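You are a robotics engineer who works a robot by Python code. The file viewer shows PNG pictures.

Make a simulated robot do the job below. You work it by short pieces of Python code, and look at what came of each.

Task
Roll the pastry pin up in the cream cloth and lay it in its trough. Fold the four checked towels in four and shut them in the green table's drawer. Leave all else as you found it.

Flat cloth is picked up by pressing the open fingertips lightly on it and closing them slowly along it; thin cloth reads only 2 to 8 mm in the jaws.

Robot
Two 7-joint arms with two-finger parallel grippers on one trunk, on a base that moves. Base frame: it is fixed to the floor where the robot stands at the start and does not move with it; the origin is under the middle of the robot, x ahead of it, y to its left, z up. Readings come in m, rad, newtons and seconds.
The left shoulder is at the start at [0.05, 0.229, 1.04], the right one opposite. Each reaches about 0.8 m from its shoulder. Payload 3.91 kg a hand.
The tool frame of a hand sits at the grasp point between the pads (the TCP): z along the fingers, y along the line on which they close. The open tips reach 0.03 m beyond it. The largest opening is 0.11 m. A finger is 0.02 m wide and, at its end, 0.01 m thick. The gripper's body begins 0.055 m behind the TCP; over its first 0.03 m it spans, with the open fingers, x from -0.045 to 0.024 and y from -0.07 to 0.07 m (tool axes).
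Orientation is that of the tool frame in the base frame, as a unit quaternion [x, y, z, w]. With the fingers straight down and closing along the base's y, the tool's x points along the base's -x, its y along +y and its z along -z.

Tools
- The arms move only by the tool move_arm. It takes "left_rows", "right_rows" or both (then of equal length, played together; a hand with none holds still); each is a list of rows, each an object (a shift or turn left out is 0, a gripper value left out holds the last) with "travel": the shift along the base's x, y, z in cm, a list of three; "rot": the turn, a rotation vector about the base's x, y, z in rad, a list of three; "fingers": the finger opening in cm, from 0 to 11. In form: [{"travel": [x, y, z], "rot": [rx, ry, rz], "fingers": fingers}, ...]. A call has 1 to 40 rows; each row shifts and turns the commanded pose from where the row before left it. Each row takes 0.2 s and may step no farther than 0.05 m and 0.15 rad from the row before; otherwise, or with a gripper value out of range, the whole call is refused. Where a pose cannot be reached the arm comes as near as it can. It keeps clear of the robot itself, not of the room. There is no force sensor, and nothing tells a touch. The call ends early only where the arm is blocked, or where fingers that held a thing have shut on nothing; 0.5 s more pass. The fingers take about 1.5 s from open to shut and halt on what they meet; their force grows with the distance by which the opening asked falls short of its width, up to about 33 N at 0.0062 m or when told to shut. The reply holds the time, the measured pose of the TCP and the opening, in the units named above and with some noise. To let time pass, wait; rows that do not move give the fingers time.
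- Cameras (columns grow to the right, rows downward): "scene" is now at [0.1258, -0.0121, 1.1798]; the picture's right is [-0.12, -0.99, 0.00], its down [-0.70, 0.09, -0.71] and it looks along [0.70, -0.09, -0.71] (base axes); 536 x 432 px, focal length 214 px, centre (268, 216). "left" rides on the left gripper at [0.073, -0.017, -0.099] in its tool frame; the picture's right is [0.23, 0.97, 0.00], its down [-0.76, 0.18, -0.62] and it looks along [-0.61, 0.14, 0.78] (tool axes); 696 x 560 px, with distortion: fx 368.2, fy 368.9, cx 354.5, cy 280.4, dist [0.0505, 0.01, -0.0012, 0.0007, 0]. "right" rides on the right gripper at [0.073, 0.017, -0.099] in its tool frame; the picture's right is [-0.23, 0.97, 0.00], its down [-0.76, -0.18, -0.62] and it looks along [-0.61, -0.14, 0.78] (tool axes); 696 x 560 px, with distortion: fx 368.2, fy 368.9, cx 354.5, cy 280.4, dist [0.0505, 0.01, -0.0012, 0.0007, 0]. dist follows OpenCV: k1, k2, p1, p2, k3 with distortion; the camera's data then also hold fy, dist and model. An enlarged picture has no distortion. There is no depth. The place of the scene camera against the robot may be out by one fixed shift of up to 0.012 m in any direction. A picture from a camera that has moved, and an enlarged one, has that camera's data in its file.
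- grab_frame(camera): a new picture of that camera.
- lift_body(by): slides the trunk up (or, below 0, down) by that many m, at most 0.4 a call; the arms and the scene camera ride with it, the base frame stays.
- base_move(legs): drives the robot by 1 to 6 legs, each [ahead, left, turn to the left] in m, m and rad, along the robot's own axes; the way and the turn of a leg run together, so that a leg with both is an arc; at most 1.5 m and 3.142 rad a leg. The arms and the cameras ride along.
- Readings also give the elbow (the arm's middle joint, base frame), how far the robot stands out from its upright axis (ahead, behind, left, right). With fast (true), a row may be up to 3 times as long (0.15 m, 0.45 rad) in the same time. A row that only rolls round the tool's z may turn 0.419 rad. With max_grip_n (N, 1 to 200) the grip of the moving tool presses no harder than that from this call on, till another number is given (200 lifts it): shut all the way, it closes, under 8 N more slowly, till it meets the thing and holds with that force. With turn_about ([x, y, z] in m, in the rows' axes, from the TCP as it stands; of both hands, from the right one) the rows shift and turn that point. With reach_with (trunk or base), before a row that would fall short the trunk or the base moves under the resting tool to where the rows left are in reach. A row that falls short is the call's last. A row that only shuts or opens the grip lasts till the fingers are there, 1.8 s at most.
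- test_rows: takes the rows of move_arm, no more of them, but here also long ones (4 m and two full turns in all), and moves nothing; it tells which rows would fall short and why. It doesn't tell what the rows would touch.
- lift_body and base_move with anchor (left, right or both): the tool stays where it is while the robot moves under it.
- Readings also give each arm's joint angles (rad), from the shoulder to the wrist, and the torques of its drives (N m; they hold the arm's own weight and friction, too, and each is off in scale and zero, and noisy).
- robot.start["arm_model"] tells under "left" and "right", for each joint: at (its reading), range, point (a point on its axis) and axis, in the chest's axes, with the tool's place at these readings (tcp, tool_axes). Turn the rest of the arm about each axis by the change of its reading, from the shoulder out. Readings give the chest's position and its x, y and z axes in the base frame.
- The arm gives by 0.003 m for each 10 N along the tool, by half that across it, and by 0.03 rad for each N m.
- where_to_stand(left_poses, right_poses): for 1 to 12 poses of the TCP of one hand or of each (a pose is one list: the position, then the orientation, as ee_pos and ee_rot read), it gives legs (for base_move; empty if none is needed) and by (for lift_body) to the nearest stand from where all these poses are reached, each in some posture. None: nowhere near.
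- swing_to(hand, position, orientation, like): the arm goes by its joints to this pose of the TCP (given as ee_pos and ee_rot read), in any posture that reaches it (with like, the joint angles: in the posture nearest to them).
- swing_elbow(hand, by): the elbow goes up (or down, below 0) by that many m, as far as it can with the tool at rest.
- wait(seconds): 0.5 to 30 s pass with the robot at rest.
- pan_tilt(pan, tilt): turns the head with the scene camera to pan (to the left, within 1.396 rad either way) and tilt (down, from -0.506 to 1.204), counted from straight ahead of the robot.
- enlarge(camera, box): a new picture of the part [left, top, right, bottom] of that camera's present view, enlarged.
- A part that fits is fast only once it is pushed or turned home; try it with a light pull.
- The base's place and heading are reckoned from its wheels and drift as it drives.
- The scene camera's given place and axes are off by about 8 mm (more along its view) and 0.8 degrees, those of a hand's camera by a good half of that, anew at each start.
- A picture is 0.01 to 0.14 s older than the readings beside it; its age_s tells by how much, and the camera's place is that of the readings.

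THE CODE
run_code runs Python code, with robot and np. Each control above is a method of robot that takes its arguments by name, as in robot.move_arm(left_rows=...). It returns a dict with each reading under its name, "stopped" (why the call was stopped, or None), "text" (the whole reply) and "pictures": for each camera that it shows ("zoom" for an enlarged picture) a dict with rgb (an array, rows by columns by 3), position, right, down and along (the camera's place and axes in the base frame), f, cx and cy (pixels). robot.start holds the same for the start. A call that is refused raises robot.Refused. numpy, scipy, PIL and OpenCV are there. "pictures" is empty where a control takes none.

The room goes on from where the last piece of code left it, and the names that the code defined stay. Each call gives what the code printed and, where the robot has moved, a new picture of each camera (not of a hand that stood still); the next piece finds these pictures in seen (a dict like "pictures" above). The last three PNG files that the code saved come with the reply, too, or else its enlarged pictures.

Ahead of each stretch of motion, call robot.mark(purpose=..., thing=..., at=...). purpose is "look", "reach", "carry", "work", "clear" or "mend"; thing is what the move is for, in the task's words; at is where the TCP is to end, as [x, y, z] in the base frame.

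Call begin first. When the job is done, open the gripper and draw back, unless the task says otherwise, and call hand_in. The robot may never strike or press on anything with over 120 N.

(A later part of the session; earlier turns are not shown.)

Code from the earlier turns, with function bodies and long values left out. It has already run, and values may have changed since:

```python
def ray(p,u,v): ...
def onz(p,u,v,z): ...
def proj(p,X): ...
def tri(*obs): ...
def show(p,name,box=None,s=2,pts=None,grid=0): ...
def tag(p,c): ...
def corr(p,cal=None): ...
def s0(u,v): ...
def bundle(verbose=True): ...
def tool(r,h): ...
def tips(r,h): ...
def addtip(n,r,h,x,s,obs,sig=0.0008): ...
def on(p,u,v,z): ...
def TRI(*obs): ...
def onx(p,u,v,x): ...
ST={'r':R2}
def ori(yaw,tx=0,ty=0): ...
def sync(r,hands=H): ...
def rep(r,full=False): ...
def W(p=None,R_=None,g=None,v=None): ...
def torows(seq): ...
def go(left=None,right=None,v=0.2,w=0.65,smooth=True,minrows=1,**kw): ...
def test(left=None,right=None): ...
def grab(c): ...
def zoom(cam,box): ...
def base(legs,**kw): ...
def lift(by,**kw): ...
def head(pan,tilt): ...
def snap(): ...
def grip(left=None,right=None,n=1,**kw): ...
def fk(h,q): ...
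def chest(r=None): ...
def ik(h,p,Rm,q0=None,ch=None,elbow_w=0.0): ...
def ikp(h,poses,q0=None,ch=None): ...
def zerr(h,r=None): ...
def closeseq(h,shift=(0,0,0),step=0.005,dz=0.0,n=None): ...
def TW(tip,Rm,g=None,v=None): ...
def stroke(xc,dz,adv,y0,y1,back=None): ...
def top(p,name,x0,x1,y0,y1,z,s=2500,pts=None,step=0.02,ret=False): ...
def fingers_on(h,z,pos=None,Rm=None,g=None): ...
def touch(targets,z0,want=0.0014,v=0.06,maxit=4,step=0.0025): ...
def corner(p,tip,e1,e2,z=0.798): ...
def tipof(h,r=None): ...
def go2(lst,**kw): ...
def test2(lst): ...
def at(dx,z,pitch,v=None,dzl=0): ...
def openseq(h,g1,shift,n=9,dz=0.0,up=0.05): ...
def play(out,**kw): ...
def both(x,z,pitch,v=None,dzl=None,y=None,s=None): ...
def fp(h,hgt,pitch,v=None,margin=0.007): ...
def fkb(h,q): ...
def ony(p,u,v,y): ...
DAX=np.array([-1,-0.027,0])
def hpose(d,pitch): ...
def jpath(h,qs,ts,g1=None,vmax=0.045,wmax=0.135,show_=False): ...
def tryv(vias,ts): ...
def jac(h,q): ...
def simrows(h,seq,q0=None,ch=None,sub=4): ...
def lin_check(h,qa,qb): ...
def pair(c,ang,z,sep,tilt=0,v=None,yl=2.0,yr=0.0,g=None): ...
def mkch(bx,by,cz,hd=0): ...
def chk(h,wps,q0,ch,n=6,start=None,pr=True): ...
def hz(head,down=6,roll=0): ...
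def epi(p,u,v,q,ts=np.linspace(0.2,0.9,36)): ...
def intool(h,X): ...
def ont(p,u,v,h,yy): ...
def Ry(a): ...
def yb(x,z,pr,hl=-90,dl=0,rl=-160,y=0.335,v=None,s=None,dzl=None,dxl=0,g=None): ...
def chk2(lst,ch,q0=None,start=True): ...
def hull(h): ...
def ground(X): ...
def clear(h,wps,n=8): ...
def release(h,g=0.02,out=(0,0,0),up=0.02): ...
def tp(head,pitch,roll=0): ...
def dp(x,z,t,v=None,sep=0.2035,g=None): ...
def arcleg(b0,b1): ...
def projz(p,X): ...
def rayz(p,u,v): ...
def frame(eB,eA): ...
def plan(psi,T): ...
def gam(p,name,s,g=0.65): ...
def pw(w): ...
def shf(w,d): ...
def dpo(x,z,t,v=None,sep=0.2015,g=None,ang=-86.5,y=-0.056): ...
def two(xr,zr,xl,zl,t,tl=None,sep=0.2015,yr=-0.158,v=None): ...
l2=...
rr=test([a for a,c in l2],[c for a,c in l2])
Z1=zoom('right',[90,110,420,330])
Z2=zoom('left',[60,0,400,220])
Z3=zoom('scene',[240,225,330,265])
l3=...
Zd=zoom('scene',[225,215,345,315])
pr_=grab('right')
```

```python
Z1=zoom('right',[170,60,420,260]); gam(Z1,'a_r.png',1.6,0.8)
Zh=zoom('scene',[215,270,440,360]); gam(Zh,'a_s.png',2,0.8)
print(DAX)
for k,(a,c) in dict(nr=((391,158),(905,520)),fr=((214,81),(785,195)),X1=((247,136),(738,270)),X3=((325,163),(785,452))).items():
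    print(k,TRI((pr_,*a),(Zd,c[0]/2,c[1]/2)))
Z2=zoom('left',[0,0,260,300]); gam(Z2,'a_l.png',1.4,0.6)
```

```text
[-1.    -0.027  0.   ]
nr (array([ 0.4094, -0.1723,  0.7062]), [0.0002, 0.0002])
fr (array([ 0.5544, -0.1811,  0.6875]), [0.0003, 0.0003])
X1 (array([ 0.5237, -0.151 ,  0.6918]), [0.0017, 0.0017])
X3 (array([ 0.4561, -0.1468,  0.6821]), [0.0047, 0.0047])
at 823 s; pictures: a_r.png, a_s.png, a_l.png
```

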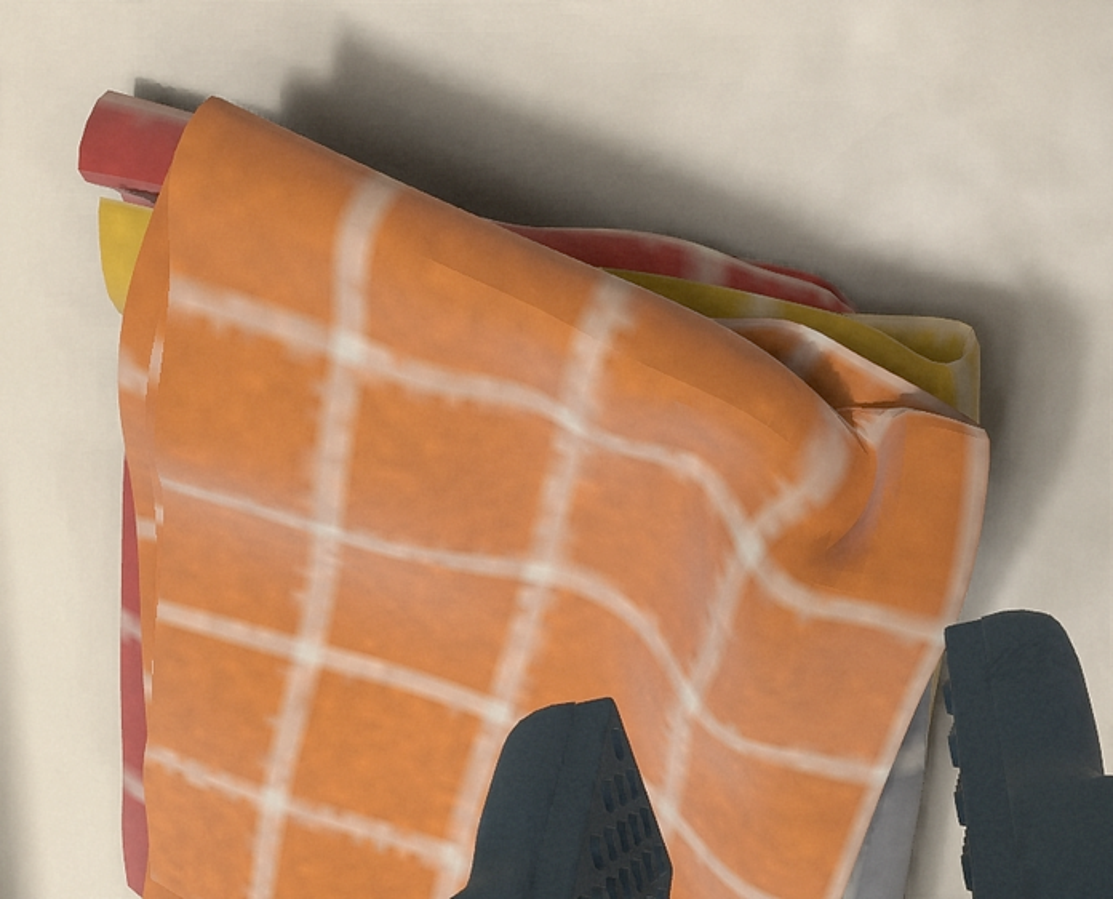

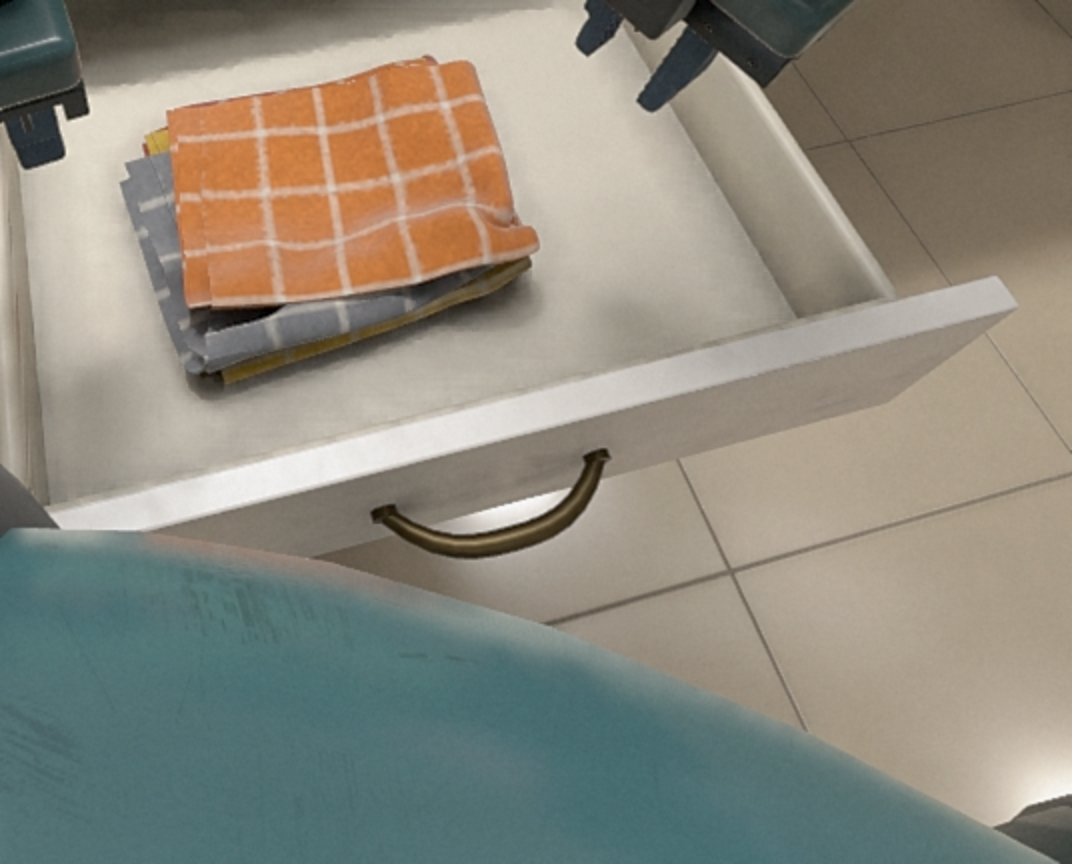

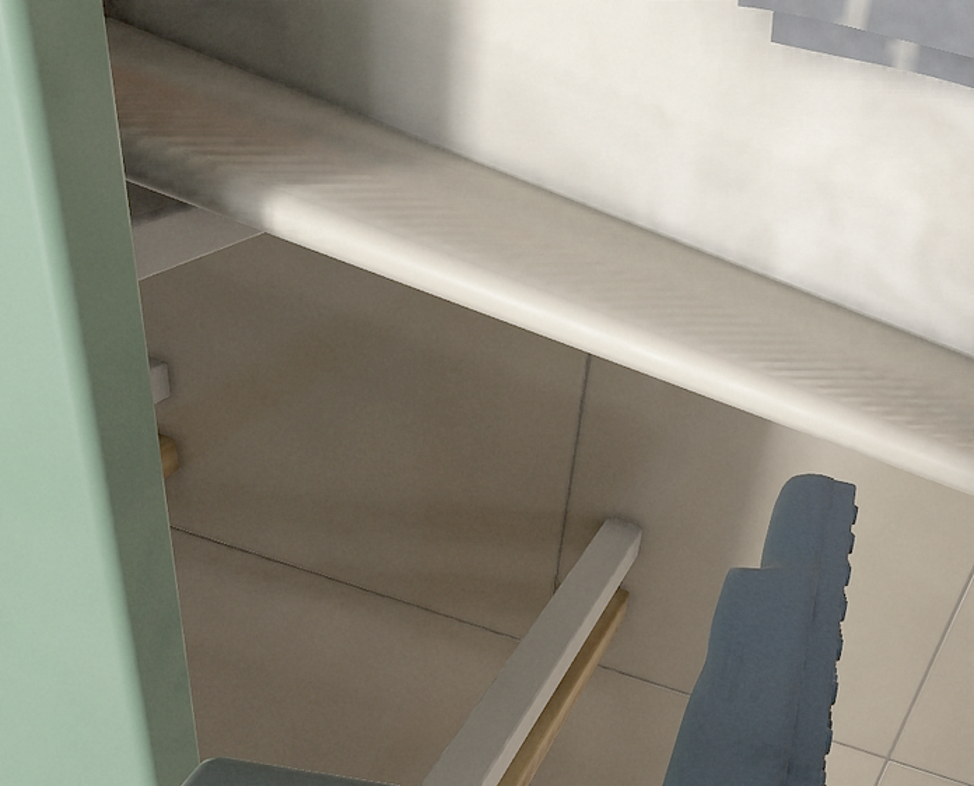

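```python
print('panel outer top R',[on(pr_,u,v,0.76).round(3) for u,v in [(696,20),(590,175),(480,332)]])
print('panel inner top R',[on(pr_,u,v,0.76).round(3) for u,v in [(667,0),(560,178),(463,330)]])
print('panel outer top S',[on(corr(Zh),u/2,v/2,0.76).round(3) for u,v in [(1018,305),(600,417),(160,528)]])
print('handle feet S',[on(corr(Zh),u/2,v/2,0.697).round(3) for u,v in [(383,514),(490,545),(597,456)]])
print('table edge R',[on(pr_,u,v,0.797).round(3) for u,v in [(0,210),(45,310),(80,392)]])
pl=grab('left')
print('panel outer top L',[on(pl,u,v,0.76).round(3) for u,v in [(514,298),(696,87)]])
DX=np.array([np.cos(0.05),np.sin(0.05),0])
for yy in (-0.10,-0.19):
    p0=np.array([0.283+(-0.1-yy)*0.05,yy,0.735])
    wps=[TW([0.33,yy-0.01,0.83],tp(-25,3),g=0.0),TW(p0+[-0.003,0,0.055],tp(3,0)),TW(p0,tp(3,2)),TW(p0+0.10*DX,tp(3,14)),TW(p0+0.22*DX,tp(3,26)),TW(p0+0.35*DX,tp(3,34))]
    chk('right',wps,ST['r']['right_joint angles'],chest())
    test(right=wps)
```

```text
panel outer top R [array([ 0.298, -0.288,  0.76 ]), array([ 0.295, -0.213,  0.76 ]), array([ 0.295, -0.072,  0.76 ])]
panel inner top R [array([ 0.316, -0.292,  0.76 ]), array([ 0.31 , -0.207,  0.76 ]), array([ 0.309, -0.069,  0.76 ])]
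panel outer top S [array([ 0.311, -0.404,  0.76 ]), array([ 0.295, -0.164,  0.76 ]), array([0.282, 0.055, 0.76 ])]
handle feet S [array([ 0.284, -0.057,  0.697]), array([ 0.261, -0.107,  0.697]), array([ 0.292, -0.178,  0.697])]
table edge R [array([ 0.641, -0.096,  0.797]), array([ 0.635, -0.01 ,  0.797]), array([0.627, 0.096, 0.797])]
panel outer top L [array([0.279, 0.171, 0.76 ]), array([0.289, 0.009, 0.76 ])]
  right [ 0.329 -0.109  0.86 ] [ 1.25  0.98 -1.61  2.46 -1.95  1.55  1.96] [np.float64(0.004), np.float64(0.017), array([ 0.293, -0.401,  1.07 ])]
  right [ 0.28 -0.1   0.82] [ 0.33  0.76 -0.87  2.46 -2.3   1.96  1.23] [np.float64(0.013), np.float64(0.054), array([ 0.199, -0.361,  0.912])]
  right [ 0.282 -0.1    0.765] [-0.04  0.68 -0.7   2.43 -2.67  1.86  0.97] [np.float64(0.0), np.float64(0.0), array([ 0.117, -0.344,  0.88 ])]
  right [ 0.376 -0.095  0.764] [ 0.11  0.63 -0.69  2.27 -2.76  1.72  0.87] [np.float64(0.0), np.float64(0.0), array([ 0.155, -0.332,  0.876])]
  right [ 0.49  -0.09   0.762] [ 0.33  0.58 -0.74  1.99 -2.81  1.48  0.81] [np.float64(0.0), np.float64(0.0), array([ 0.21 , -0.316,  0.882])]
  right [ 0.616 -0.083  0.76 ] [ 0.58  0.45 -0.8   1.56 -2.81  1.22  0.72] [np.float64(0.0), np.float64(0.0), array([ 0.277, -0.279,  0.899])]
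right hand would fall short: row 3 (row 3: joint 4 at its end (1 is at the shoulder); short by 0.017 m and 0.122 rad; another posture of the arm reaches the last pose; with reach_with the robot looks for a place from which the rows are in reach)
  right [ 0.329 -0.199  0.86 ] [ 0.84  1.35 -1.17  2.46 -1.94  1.5   1.56] [np.float64(0.006), np.float64(0.027), array([ 0.183, -0.457,  1.079])]
  right [ 0.284 -0.19   0.82 ] [-0.19  0.8  -0.16  2.46 -2.3   1.96  0.73] [np.float64(0.014), np.float64(0.06), array([ 0.09 , -0.381,  0.912])]
  right [ 0.286 -0.19   0.765] [-0.42  0.55 -0.08  2.44 -2.67  1.85  0.45] [np.float64(0.0), np.float64(0.0), array([ 0.021, -0.323,  0.88 ])]
  right [ 0.38  -0.185  0.764] [-0.21  0.51 -0.14  2.28 -2.74  1.7   0.4 ] [np.float64(0.0), np.float64(0.0), array([ 0.075, -0.311,  0.86 ])]
  right [ 0.494 -0.18   0.762] [ 0.05  0.46 -0.22  2.   -2.81  1.48  0.35] [np.float64(0.0), np.float64(0.0), array([ 0.143, -0.293,  0.851])]
  right [ 0.62  -0.173  0.76 ] [ 0.38  0.41 -0.36  1.57 -2.81  1.22  0.32] [np.float64(0.0), np.float64(0.0), array([ 0.233, -0.274,  0.87 ])]
right hand would fall short: row 3 (row 3: joint 4 at its end (1 is at the shoulder); short by 0.023 m and 0.175 rad; another posture of the arm reaches the last pose; with reach_with the robot looks for a place from which the rows are in reach)
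at 823 s; pictures: scene
```

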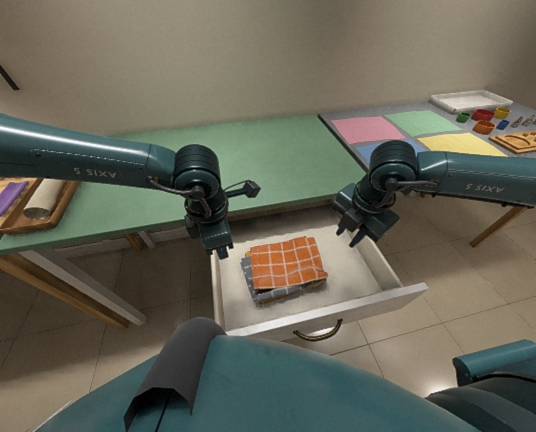

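```python
def pxo(y): return 0.2915+(-0.1-y)*0.05
for yy,pi0 in ((-0.10,-15),(-0.13,-20),(-0.20,-20)):
    p0=np.array([pxo(yy)-0.03,yy,0.732])
    wps=[TW([0.33,yy-0.02,0.825],tp(-28,-10),g=0.0),TW(p0+[0.0,0,0.05],tp(3,pi0)),TW(p0,tp(3,pi0)),TW(p0+0.10*DX,tp(3,0)),TW(p0+0.22*DX,tp(3,18)),TW(p0+0.365*DX,tp(3,30))]
    chk('right',wps,ST['r']['right_joint angles'],chest())
    test(right=wps)
```

```text
right [ 0.335 -0.122  0.855] [ 1.35  1.08 -1.7   2.35 -1.7   1.38  1.78] [np.float64(0.0), np.float64(0.0), array([ 0.273, -0.42 ,  1.092])]
  right [ 0.269 -0.1    0.811] [ 1.25  0.92 -1.83  2.4  -1.82  1.4   1.48] [np.float64(0.0), np.float64(0.0), array([ 0.304, -0.39 ,  1.061])]
  right [ 0.269 -0.1    0.761] [ 1.16  0.88 -1.9   2.29 -1.95  1.31  1.45] [np.float64(0.0), np.float64(0.0), array([ 0.304, -0.382,  1.038])]
  right [ 0.361 -0.095  0.762] [ 1.22  0.85 -1.86  2.18 -2.1   1.27  1.42] [np.float64(0.0), np.float64(0.0), array([ 0.315, -0.376,  1.049])]
  right [ 0.472 -0.089  0.761] [ 1.24  0.79 -1.83  1.99 -2.34  1.16  1.4 ] [np.float64(0.0), np.float64(0.0), array([ 0.33 , -0.361,  1.049])]
  right [ 0.611 -0.083  0.758] [ 1.25  0.61 -1.78  1.55 -2.38  0.95  1.26] [np.float64(0.0), np.float64(0.0), array([ 0.361, -0.315,  1.043])]
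every row is in reach
  right [ 0.335 -0.152  0.855] [ 1.36  1.19 -1.7   2.35 -1.68  1.38  1.67] [np.float64(0.0), np.float64(0.0), array([ 0.244, -0.437,  1.099])]
  right [ 0.273 -0.129  0.81 ] [ 1.25  1.02 -1.82  2.35 -1.72  1.41  1.31] [np.float64(0.0), np.float64(0.0), array([ 0.281, -0.41 ,  1.069])]
  right [ 0.273 -0.129  0.76 ] [ 1.16  0.97 -1.88  2.24 -1.83  1.32  1.28] [np.float64(0.0), np.float64(0.0), array([ 0.285, -0.401,  1.048])]
  right [ 0.363 -0.125  0.762] [ 1.2   0.96 -1.84  2.19 -2.1   1.25  1.33] [np.float64(0.0), np.float64(0.0), array([ 0.292, -0.398,  1.055])]
  right [ 0.473 -0.119  0.761] [ 1.22  0.88 -1.81  2.   -2.34  1.12  1.33] [np.float64(0.0), np.float64(0.0), array([ 0.31 , -0.382,  1.052])]
  right [ 0.613 -0.113  0.758] [ 1.23  0.68 -1.76  1.56 -2.38  0.91  1.2 ] [np.float64(0.0), np.float64(0.0), array([ 0.348, -0.335,  1.043])]
every row is in reach
  right [ 0.335 -0.222  0.855] [ 1.37  1.42 -1.71  2.31 -1.65  1.37  1.39] [np.float64(0.0), np.float64(0.0), array([ 0.177, -0.462,  1.114])]
  right [ 0.277 -0.199  0.81 ] [ 1.26  1.28 -1.82  2.33 -1.72  1.41  1.04] [np.float64(0.0), np.float64(0.0), array([ 0.216, -0.449,  1.092])]
  right [ 0.277 -0.199  0.76 ] [ 1.16  1.21 -1.88  2.23 -1.82  1.3   1.03] [np.float64(0.0), np.float64(0.0), array([ 0.229, -0.44 ,  1.073])]
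  right [ 0.366 -0.195  0.762] [ 1.2   1.18 -1.83  2.18 -2.07  1.18  1.09] [np.float64(0.0), np.float64(0.0), array([ 0.238, -0.437,  1.076])]
  right [ 0.477 -0.189  0.761] [ 1.2   1.07 -1.78  1.99 -2.29  1.02  1.14] [np.float64(0.0), np.float64(0.0), array([ 0.265, -0.419,  1.066])]
  right [ 0.616 -0.183  0.758] [ 1.21  0.84 -1.72  1.55 -2.31  0.82  1.04] [np.float64(0.0), np.float64(0.0), array([ 0.32 , -0.371,  1.049])]
every row is in reach
at 823 s; pictures: scene
```

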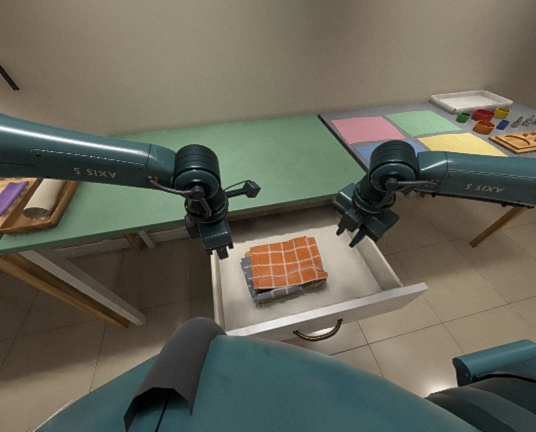

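```python
yy=-0.11; p0=np.array([pxo(yy)-0.03,yy,0.732])
w1=[TW([0.33,yy-0.02,0.825],tp(-28,-10),g=0.0),TW(p0+[0.0,0,0.052],tp(3,-16)),TW(p0,tp(3,-15),v=0.08)]
w2=[TW(p0+0.02*DX,tp(3,-13),v=0.05),TW(p0+0.10*DX,tp(3,0)),TW(p0+0.22*DX,tp(3,18)),TW(p0+0.32*DX,tp(3,29)),TW(p0+0.347*DX,tp(3,30),v=0.05)]
rr=test(right=w1+w2)
if 'every row' in rr['text']:
    robot.mark(purpose="reach", thing="green table's drawer", at=[float(x) for x in w1[-1]['p'].round(3)])
    go(right=w1,v=0.14)
    pr_=grab('right'); gam(pr_,'a_r.png',1.3,0.8)
    Zh=zoom('scene',[215,230,440,380]); gam(Zh,'a_s.png',2,0.8)
```

```text
every row is in reach
t 826.7 stopped=None base=[0.05, 0.0653, 0.026] chest z 1.130
 left [0.4384 0.1003 0.8999] err [ 0.5  0.3 -0. ] mm, 0.004 rad, grip 0.0281, q [1.81, 0.3, -1.96, 1.9, -1.52, 1.2, 0.14]
 right [ 0.2698 -0.1099  0.7609] err [ 0.  -0.3 -0.1] mm, 0.004 rad, grip 0.0000, q [1.16, 0.92, -1.9, 2.3, -1.95, 1.31, 1.42]
 ! right joints allow a turn about the tool's z of: [1.571, -4.538]
at 827 s; pictures: scene, right, a_r.png, a_s.png
```

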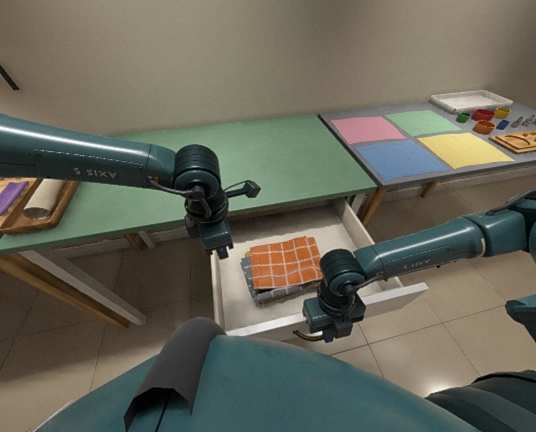

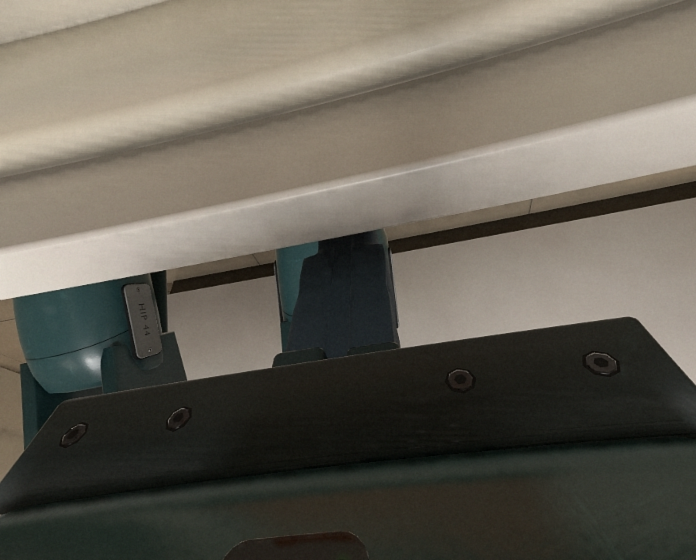

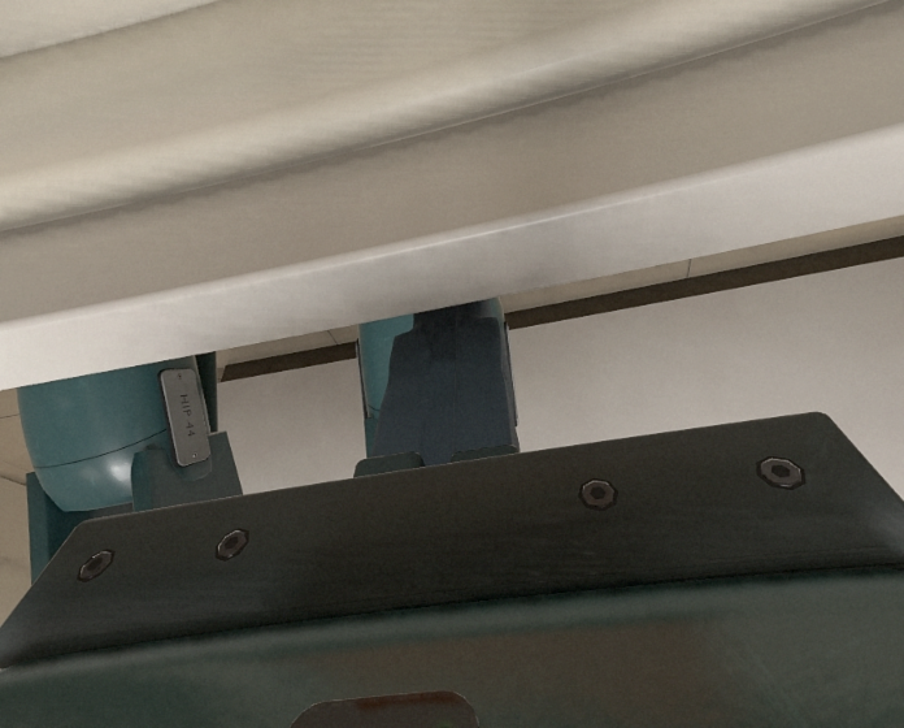

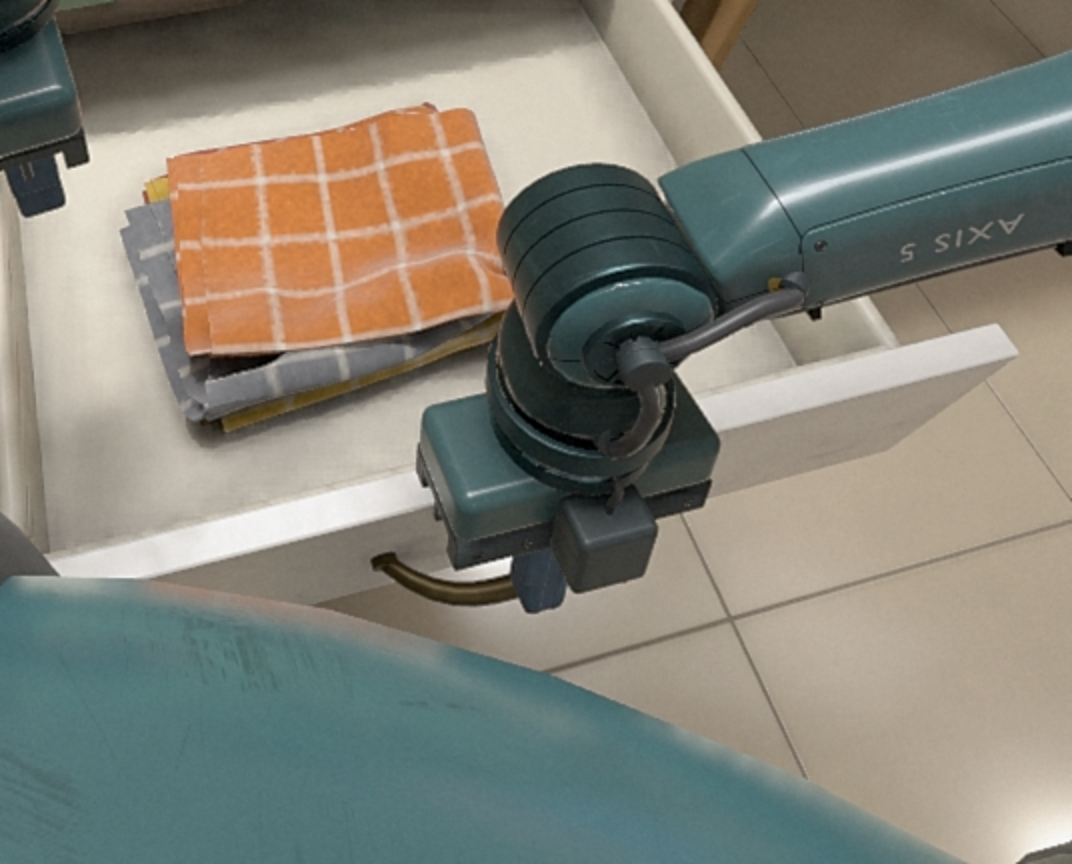

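```python
robot.mark(purpose="work", thing="green table's drawer", at=[0.61,-0.092,0.758])
go(right=w2,v=0.1,full=True)
Zh=zoom('scene',[195,160,400,290]); gam(Zh,'a_s.png',2,0.7)
pr_=grab('right'); gam(pr_,'a_r.png',1.3,0.7)
```

```text
t 831.2 stopped=None base=[0.05, 0.0653, 0.026] chest z 1.131
 left [0.4382 0.1003 0.9   ] err [0.3 0.3 0.1] mm, 0.004 rad, grip 0.0281, q [1.81, 0.3, -1.96, 1.9, -1.52, 1.2, 0.14]
    tq [12.32, 0.06, 5.43, -2.2, -0.11, 0.0, -0.03] elbow [0.388, 0.3799, 1.194]
 right [ 0.5924 -0.0933  0.758 ] err [-1.2  0.1  0. ] mm, 0.008 rad, grip 0.0000, q [1.23, 0.67, -1.78, 1.63, -2.41, 0.97, 1.28]
    tq [14.19, 1.05, 7.89, 0.38, -1.11, -0.29, 0.02] elbow [0.351, -0.3311, 1.0429]
 ! right joints allow a turn about the tool's z of: [2.443, -4.887]
at 831 s; pictures: scene, right, a_s.png, a_r.png
```

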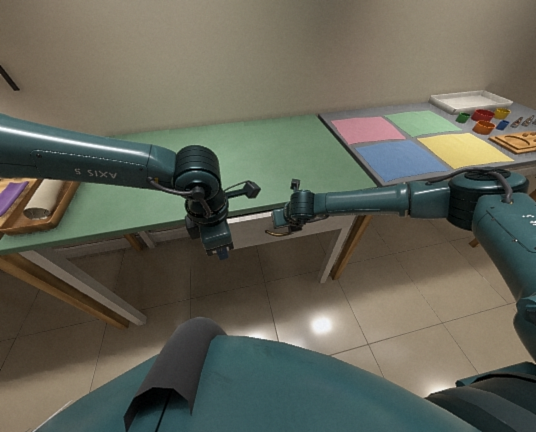

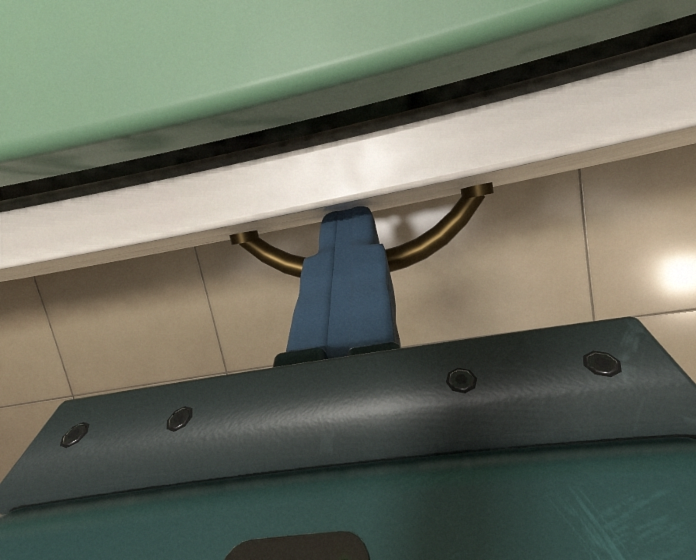

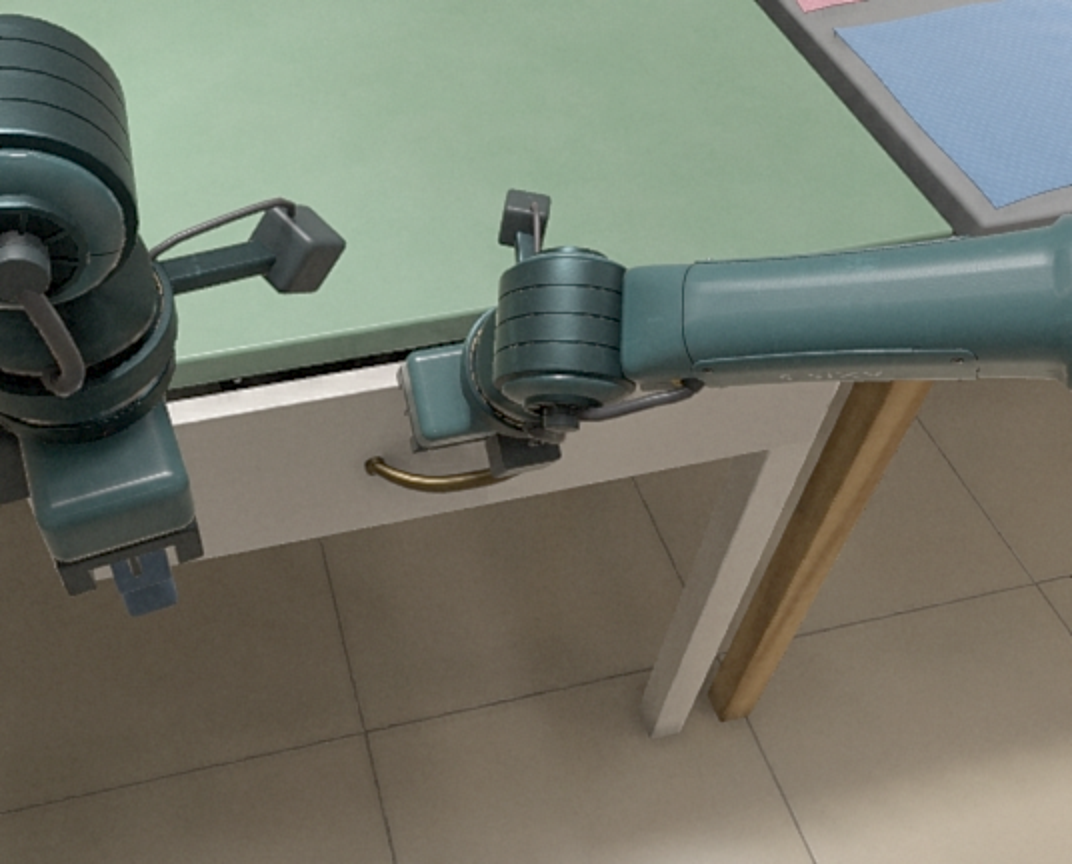

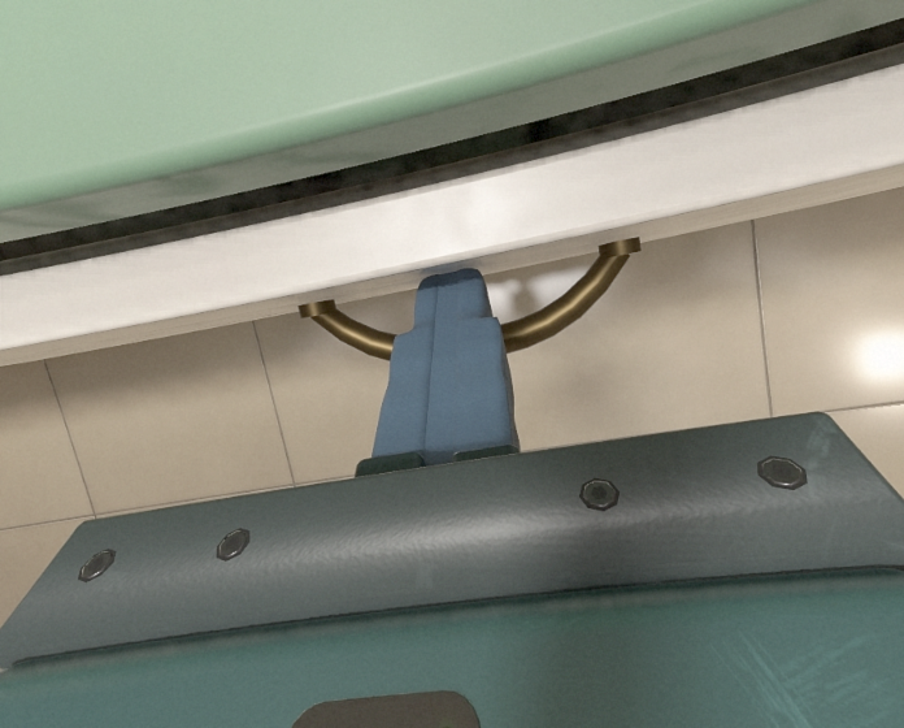

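```python
po=on(pr_,400,190,0.76); pi_=on(pr_,390,127,0.76); te=on(pr_,380,73,0.797)
print(po,pi_,te,tipof('right'))
robot.mark(purpose="work", thing="green table's drawer", at=[0.612,-0.092,0.758])
go(right=[TW(p0+0.363*DX,tp(3,30))],v=0.03,full=True)
pr_=grab('right'); gam(pr_,'a_r.png',1.3,0.7)
```

```text
[ 0.61855393 -0.11397817  0.76      ] [ 0.63757532 -0.11315846  0.76      ] [ 0.63981638 -0.1118115   0.797     ] [ 0.60717354 -0.0925547   0.73190044]
t 832.8 stopped=None base=[0.0501, 0.0653, 0.026] chest z 1.130
 left [0.4384 0.1003 0.9   ] err [0.5 0.3 0.1] mm, 0.004 rad, grip 0.0281, q [1.81, 0.3, -1.96, 1.9, -1.52, 1.2, 0.14]
    tq [12.35, -0.09, 5.47, -2.29, -0.11, 0.0, -0.05] elbow [0.388, 0.3799, 1.194]
 right [ 0.6089 -0.092   0.7582] err [-0.7  0.6  0.2] mm, 0.006 rad, grip 0.0000, q [1.26, 0.64, -1.79, 1.56, -2.38, 0.94, 1.25]
    tq [11.64, 1.56, 5.91, 1.36, -0.46, -0.07, 0.06] elbow [0.358, -0.322, 1.045]
 ! right joints allow a turn about the tool's z of: [2.443, -4.712]
at 833 s; pictures: scene, right, a_r.png
```

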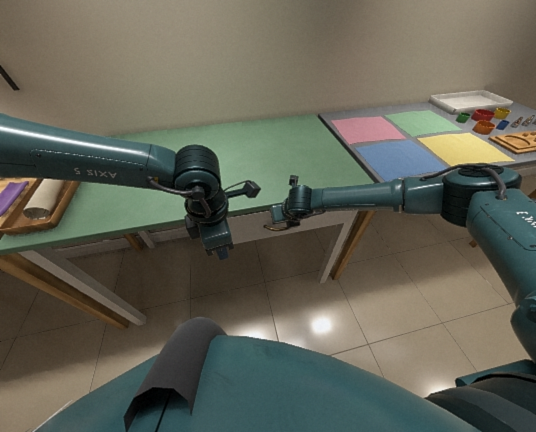

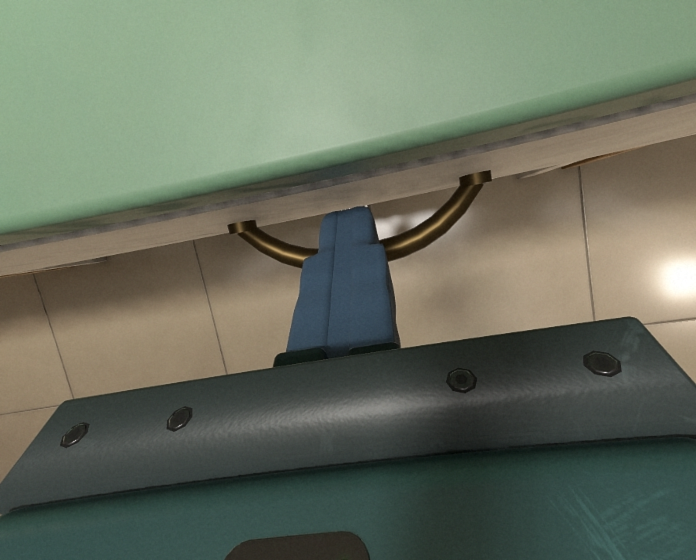

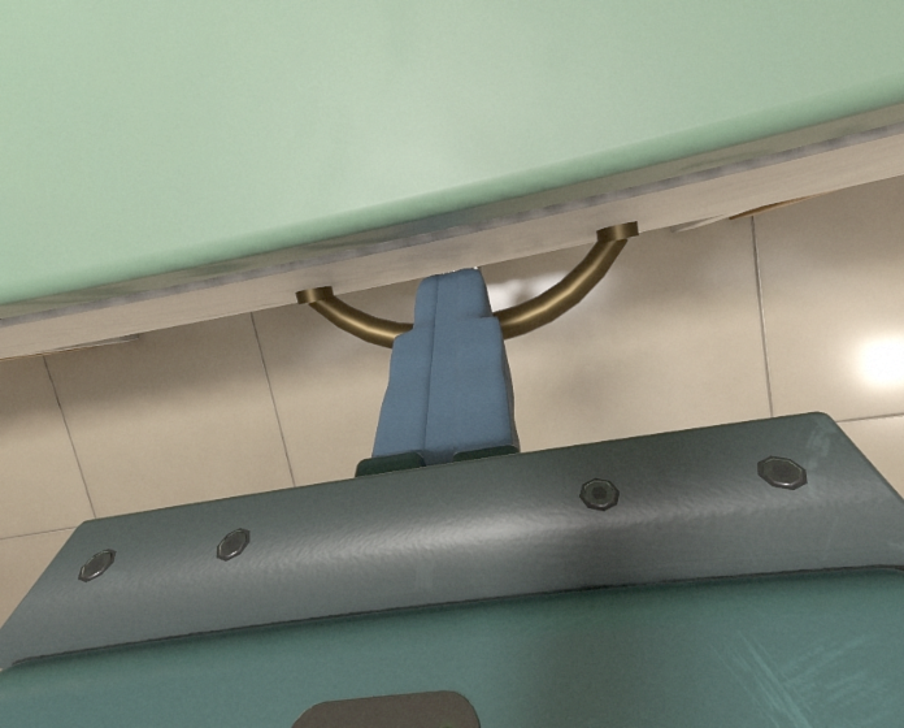

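```python
Z1=zoom('right',[200,120,520,290]); gam(Z1,'a_r.png',1.6,0.7)
print('feet',on(pr_,241,222,0.697),on(pr_,475,172,0.697))
print('panel top outer',on(pr_,400,166,0.76),on(pr_,100,235,0.76),on(pr_,650,112,0.76))
print('table edge',on(pr_,400,147,0.797),on(pr_,100,217,0.797),on(pr_,650,92,0.797))
print('slab bottom',on(pr_,400,160,0.767),on(pr_,650,105,0.767))
Zh=zoom('scene',[195,160,400,290]); gam(Zh,'a_s.png',2,0.7)
p0s=robot.start['pictures']['scene']; gam(p0s,'a_0.png',2,0.7)
```

```text
feet [ 0.6360551  -0.03248384  0.697     ] [ 0.64231835 -0.14947245  0.697     ]
panel top outer [ 0.64215072 -0.1138643   0.76      ] [ 0.63485031 -0.00853914  0.76      ] [ 0.6444013  -0.18300645  0.76      ]
table edge [ 0.64101657 -0.11327582  0.797     ] [ 0.63619667 -0.04075379  0.797     ] [ 0.64227915 -0.16083463  0.797     ]
slab bottom [ 0.64287514 -0.1138652   0.767     ] [ 0.64503264 -0.17880203  0.767     ]
at 833 s; pictures: a_r.png, a_s.png, a_0.png
```

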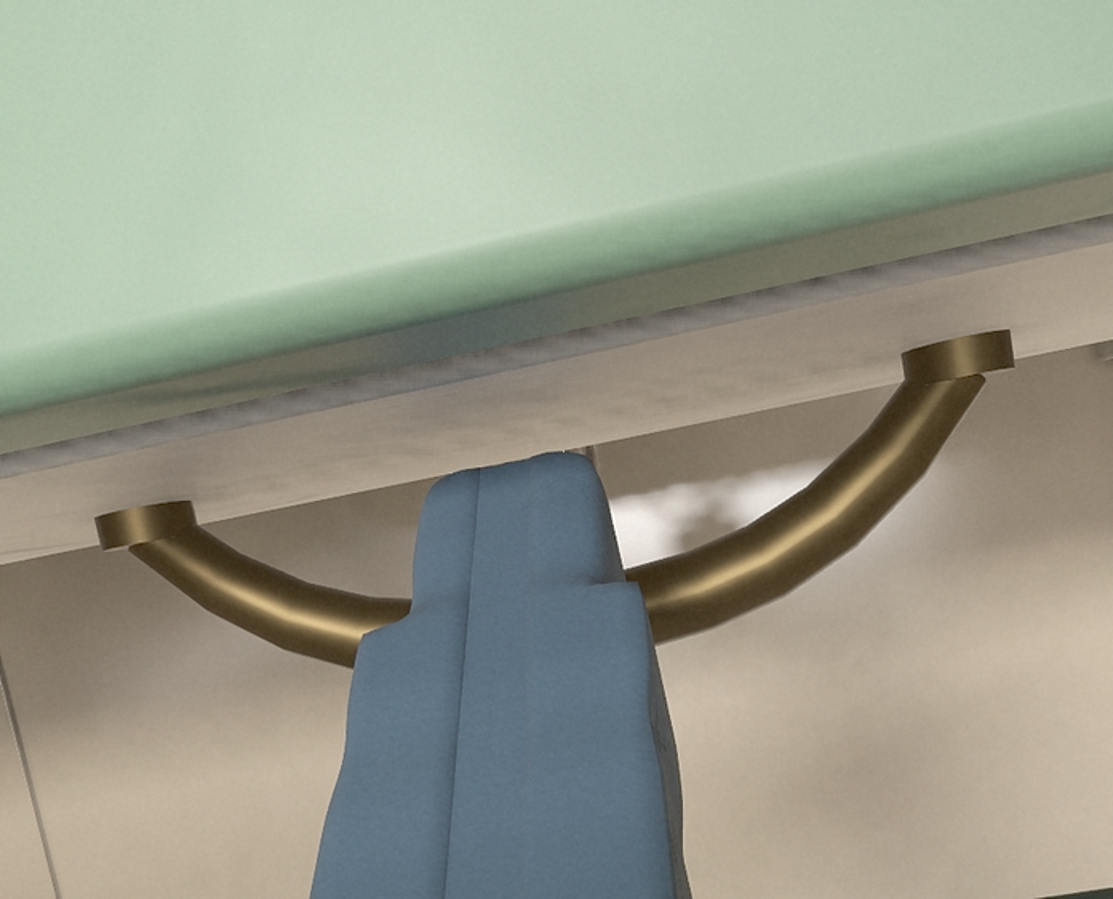

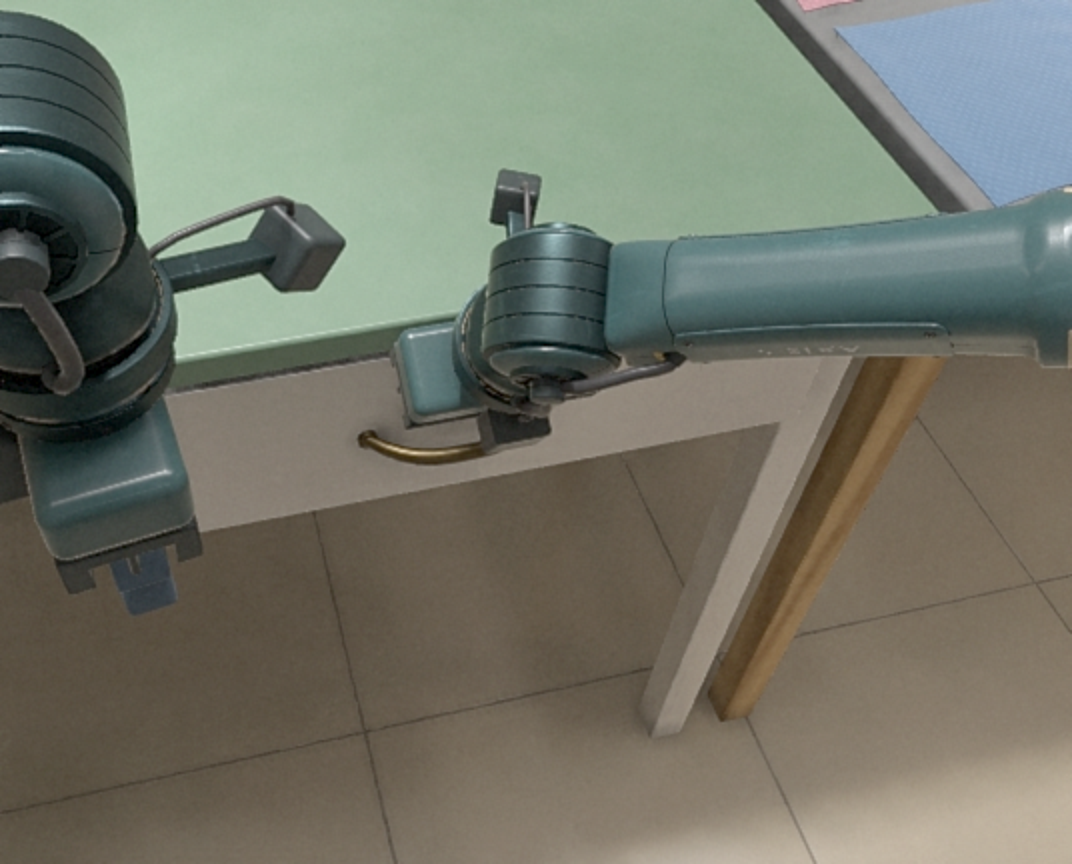

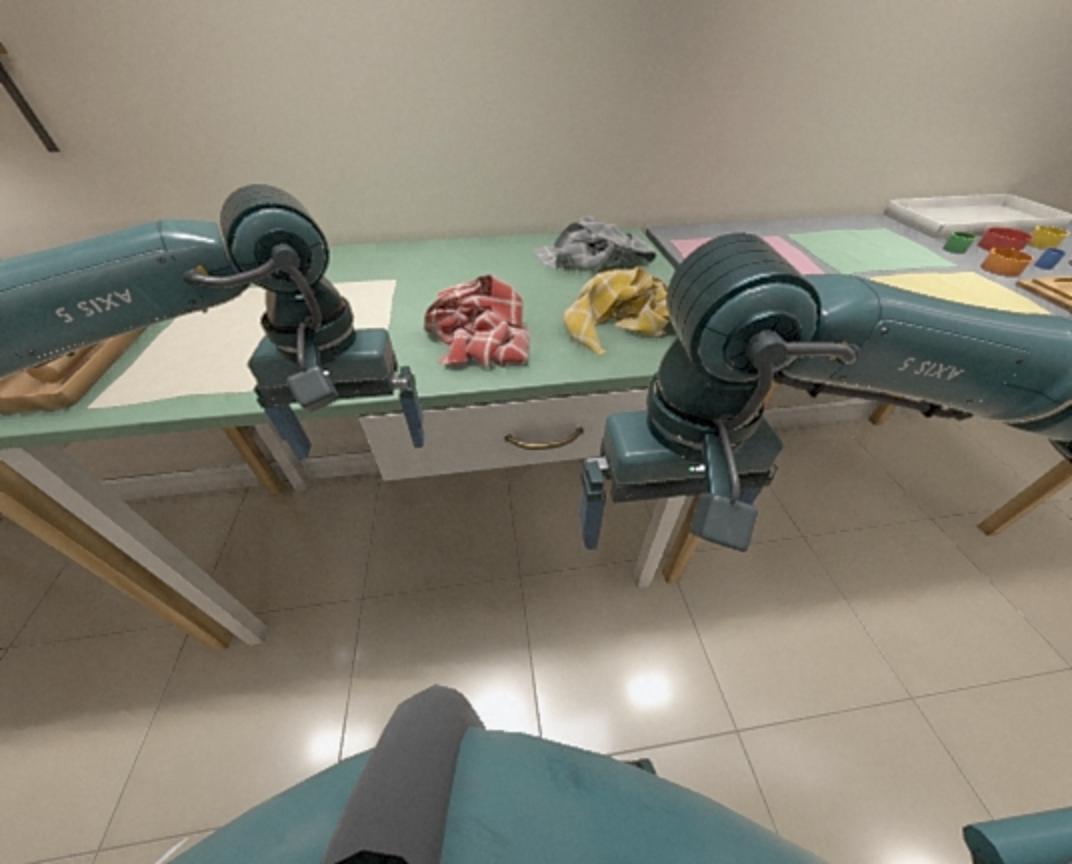

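```python
robot.mark(purpose="clear", thing="green table's drawer", at=[0.44,-0.19,0.93])
go(right=[TW([0.565,-0.105,0.765],tp(3,27),g=0.0),TW([0.45,-0.19,0.90],tp(0,10),g=0.08)],left=[W(),TW([0.44,0.19,0.90],ori(-55,4),g=0.08)],v=0.15)
Zh=zoom('scene',[170,130,420,300]); gam(Zh,'a_s.png',2,0.8)
Zp=zoom('scene',[0,125,125,240]); gam(Zp,'a_p.png',2,0.8)
Zg=zoom('scene',[320,80,536,200]); gam(Zg,'a_g.png',2,0.8)
```

```text
t 836.2 stopped=None base=[0.05, 0.0653, 0.026] chest z 1.130
 left [0.4379 0.1902 0.9295] err [-0.   0.2 -0.4] mm, 0.005 rad, grip 0.0783, q [1.92, 0.6, -2.0, 2.06, -1.49, 1.23, 0.42]
 right [ 0.4446 -0.1898  0.9299] err [-0.2  0.2  0.4] mm, 0.003 rad, grip 0.0797, q [1.59, 1.2, -1.64, 2.22, -1.75, 1.44, 1.06]
 ! left joints allow a turn about the tool's z of: [3.316, -2.793] | right joints allow a turn about the tool's z of: [1.92, -4.014]
at 836 s; pictures: scene, right, left, a_s.png, a_p.png, a_g.png
```

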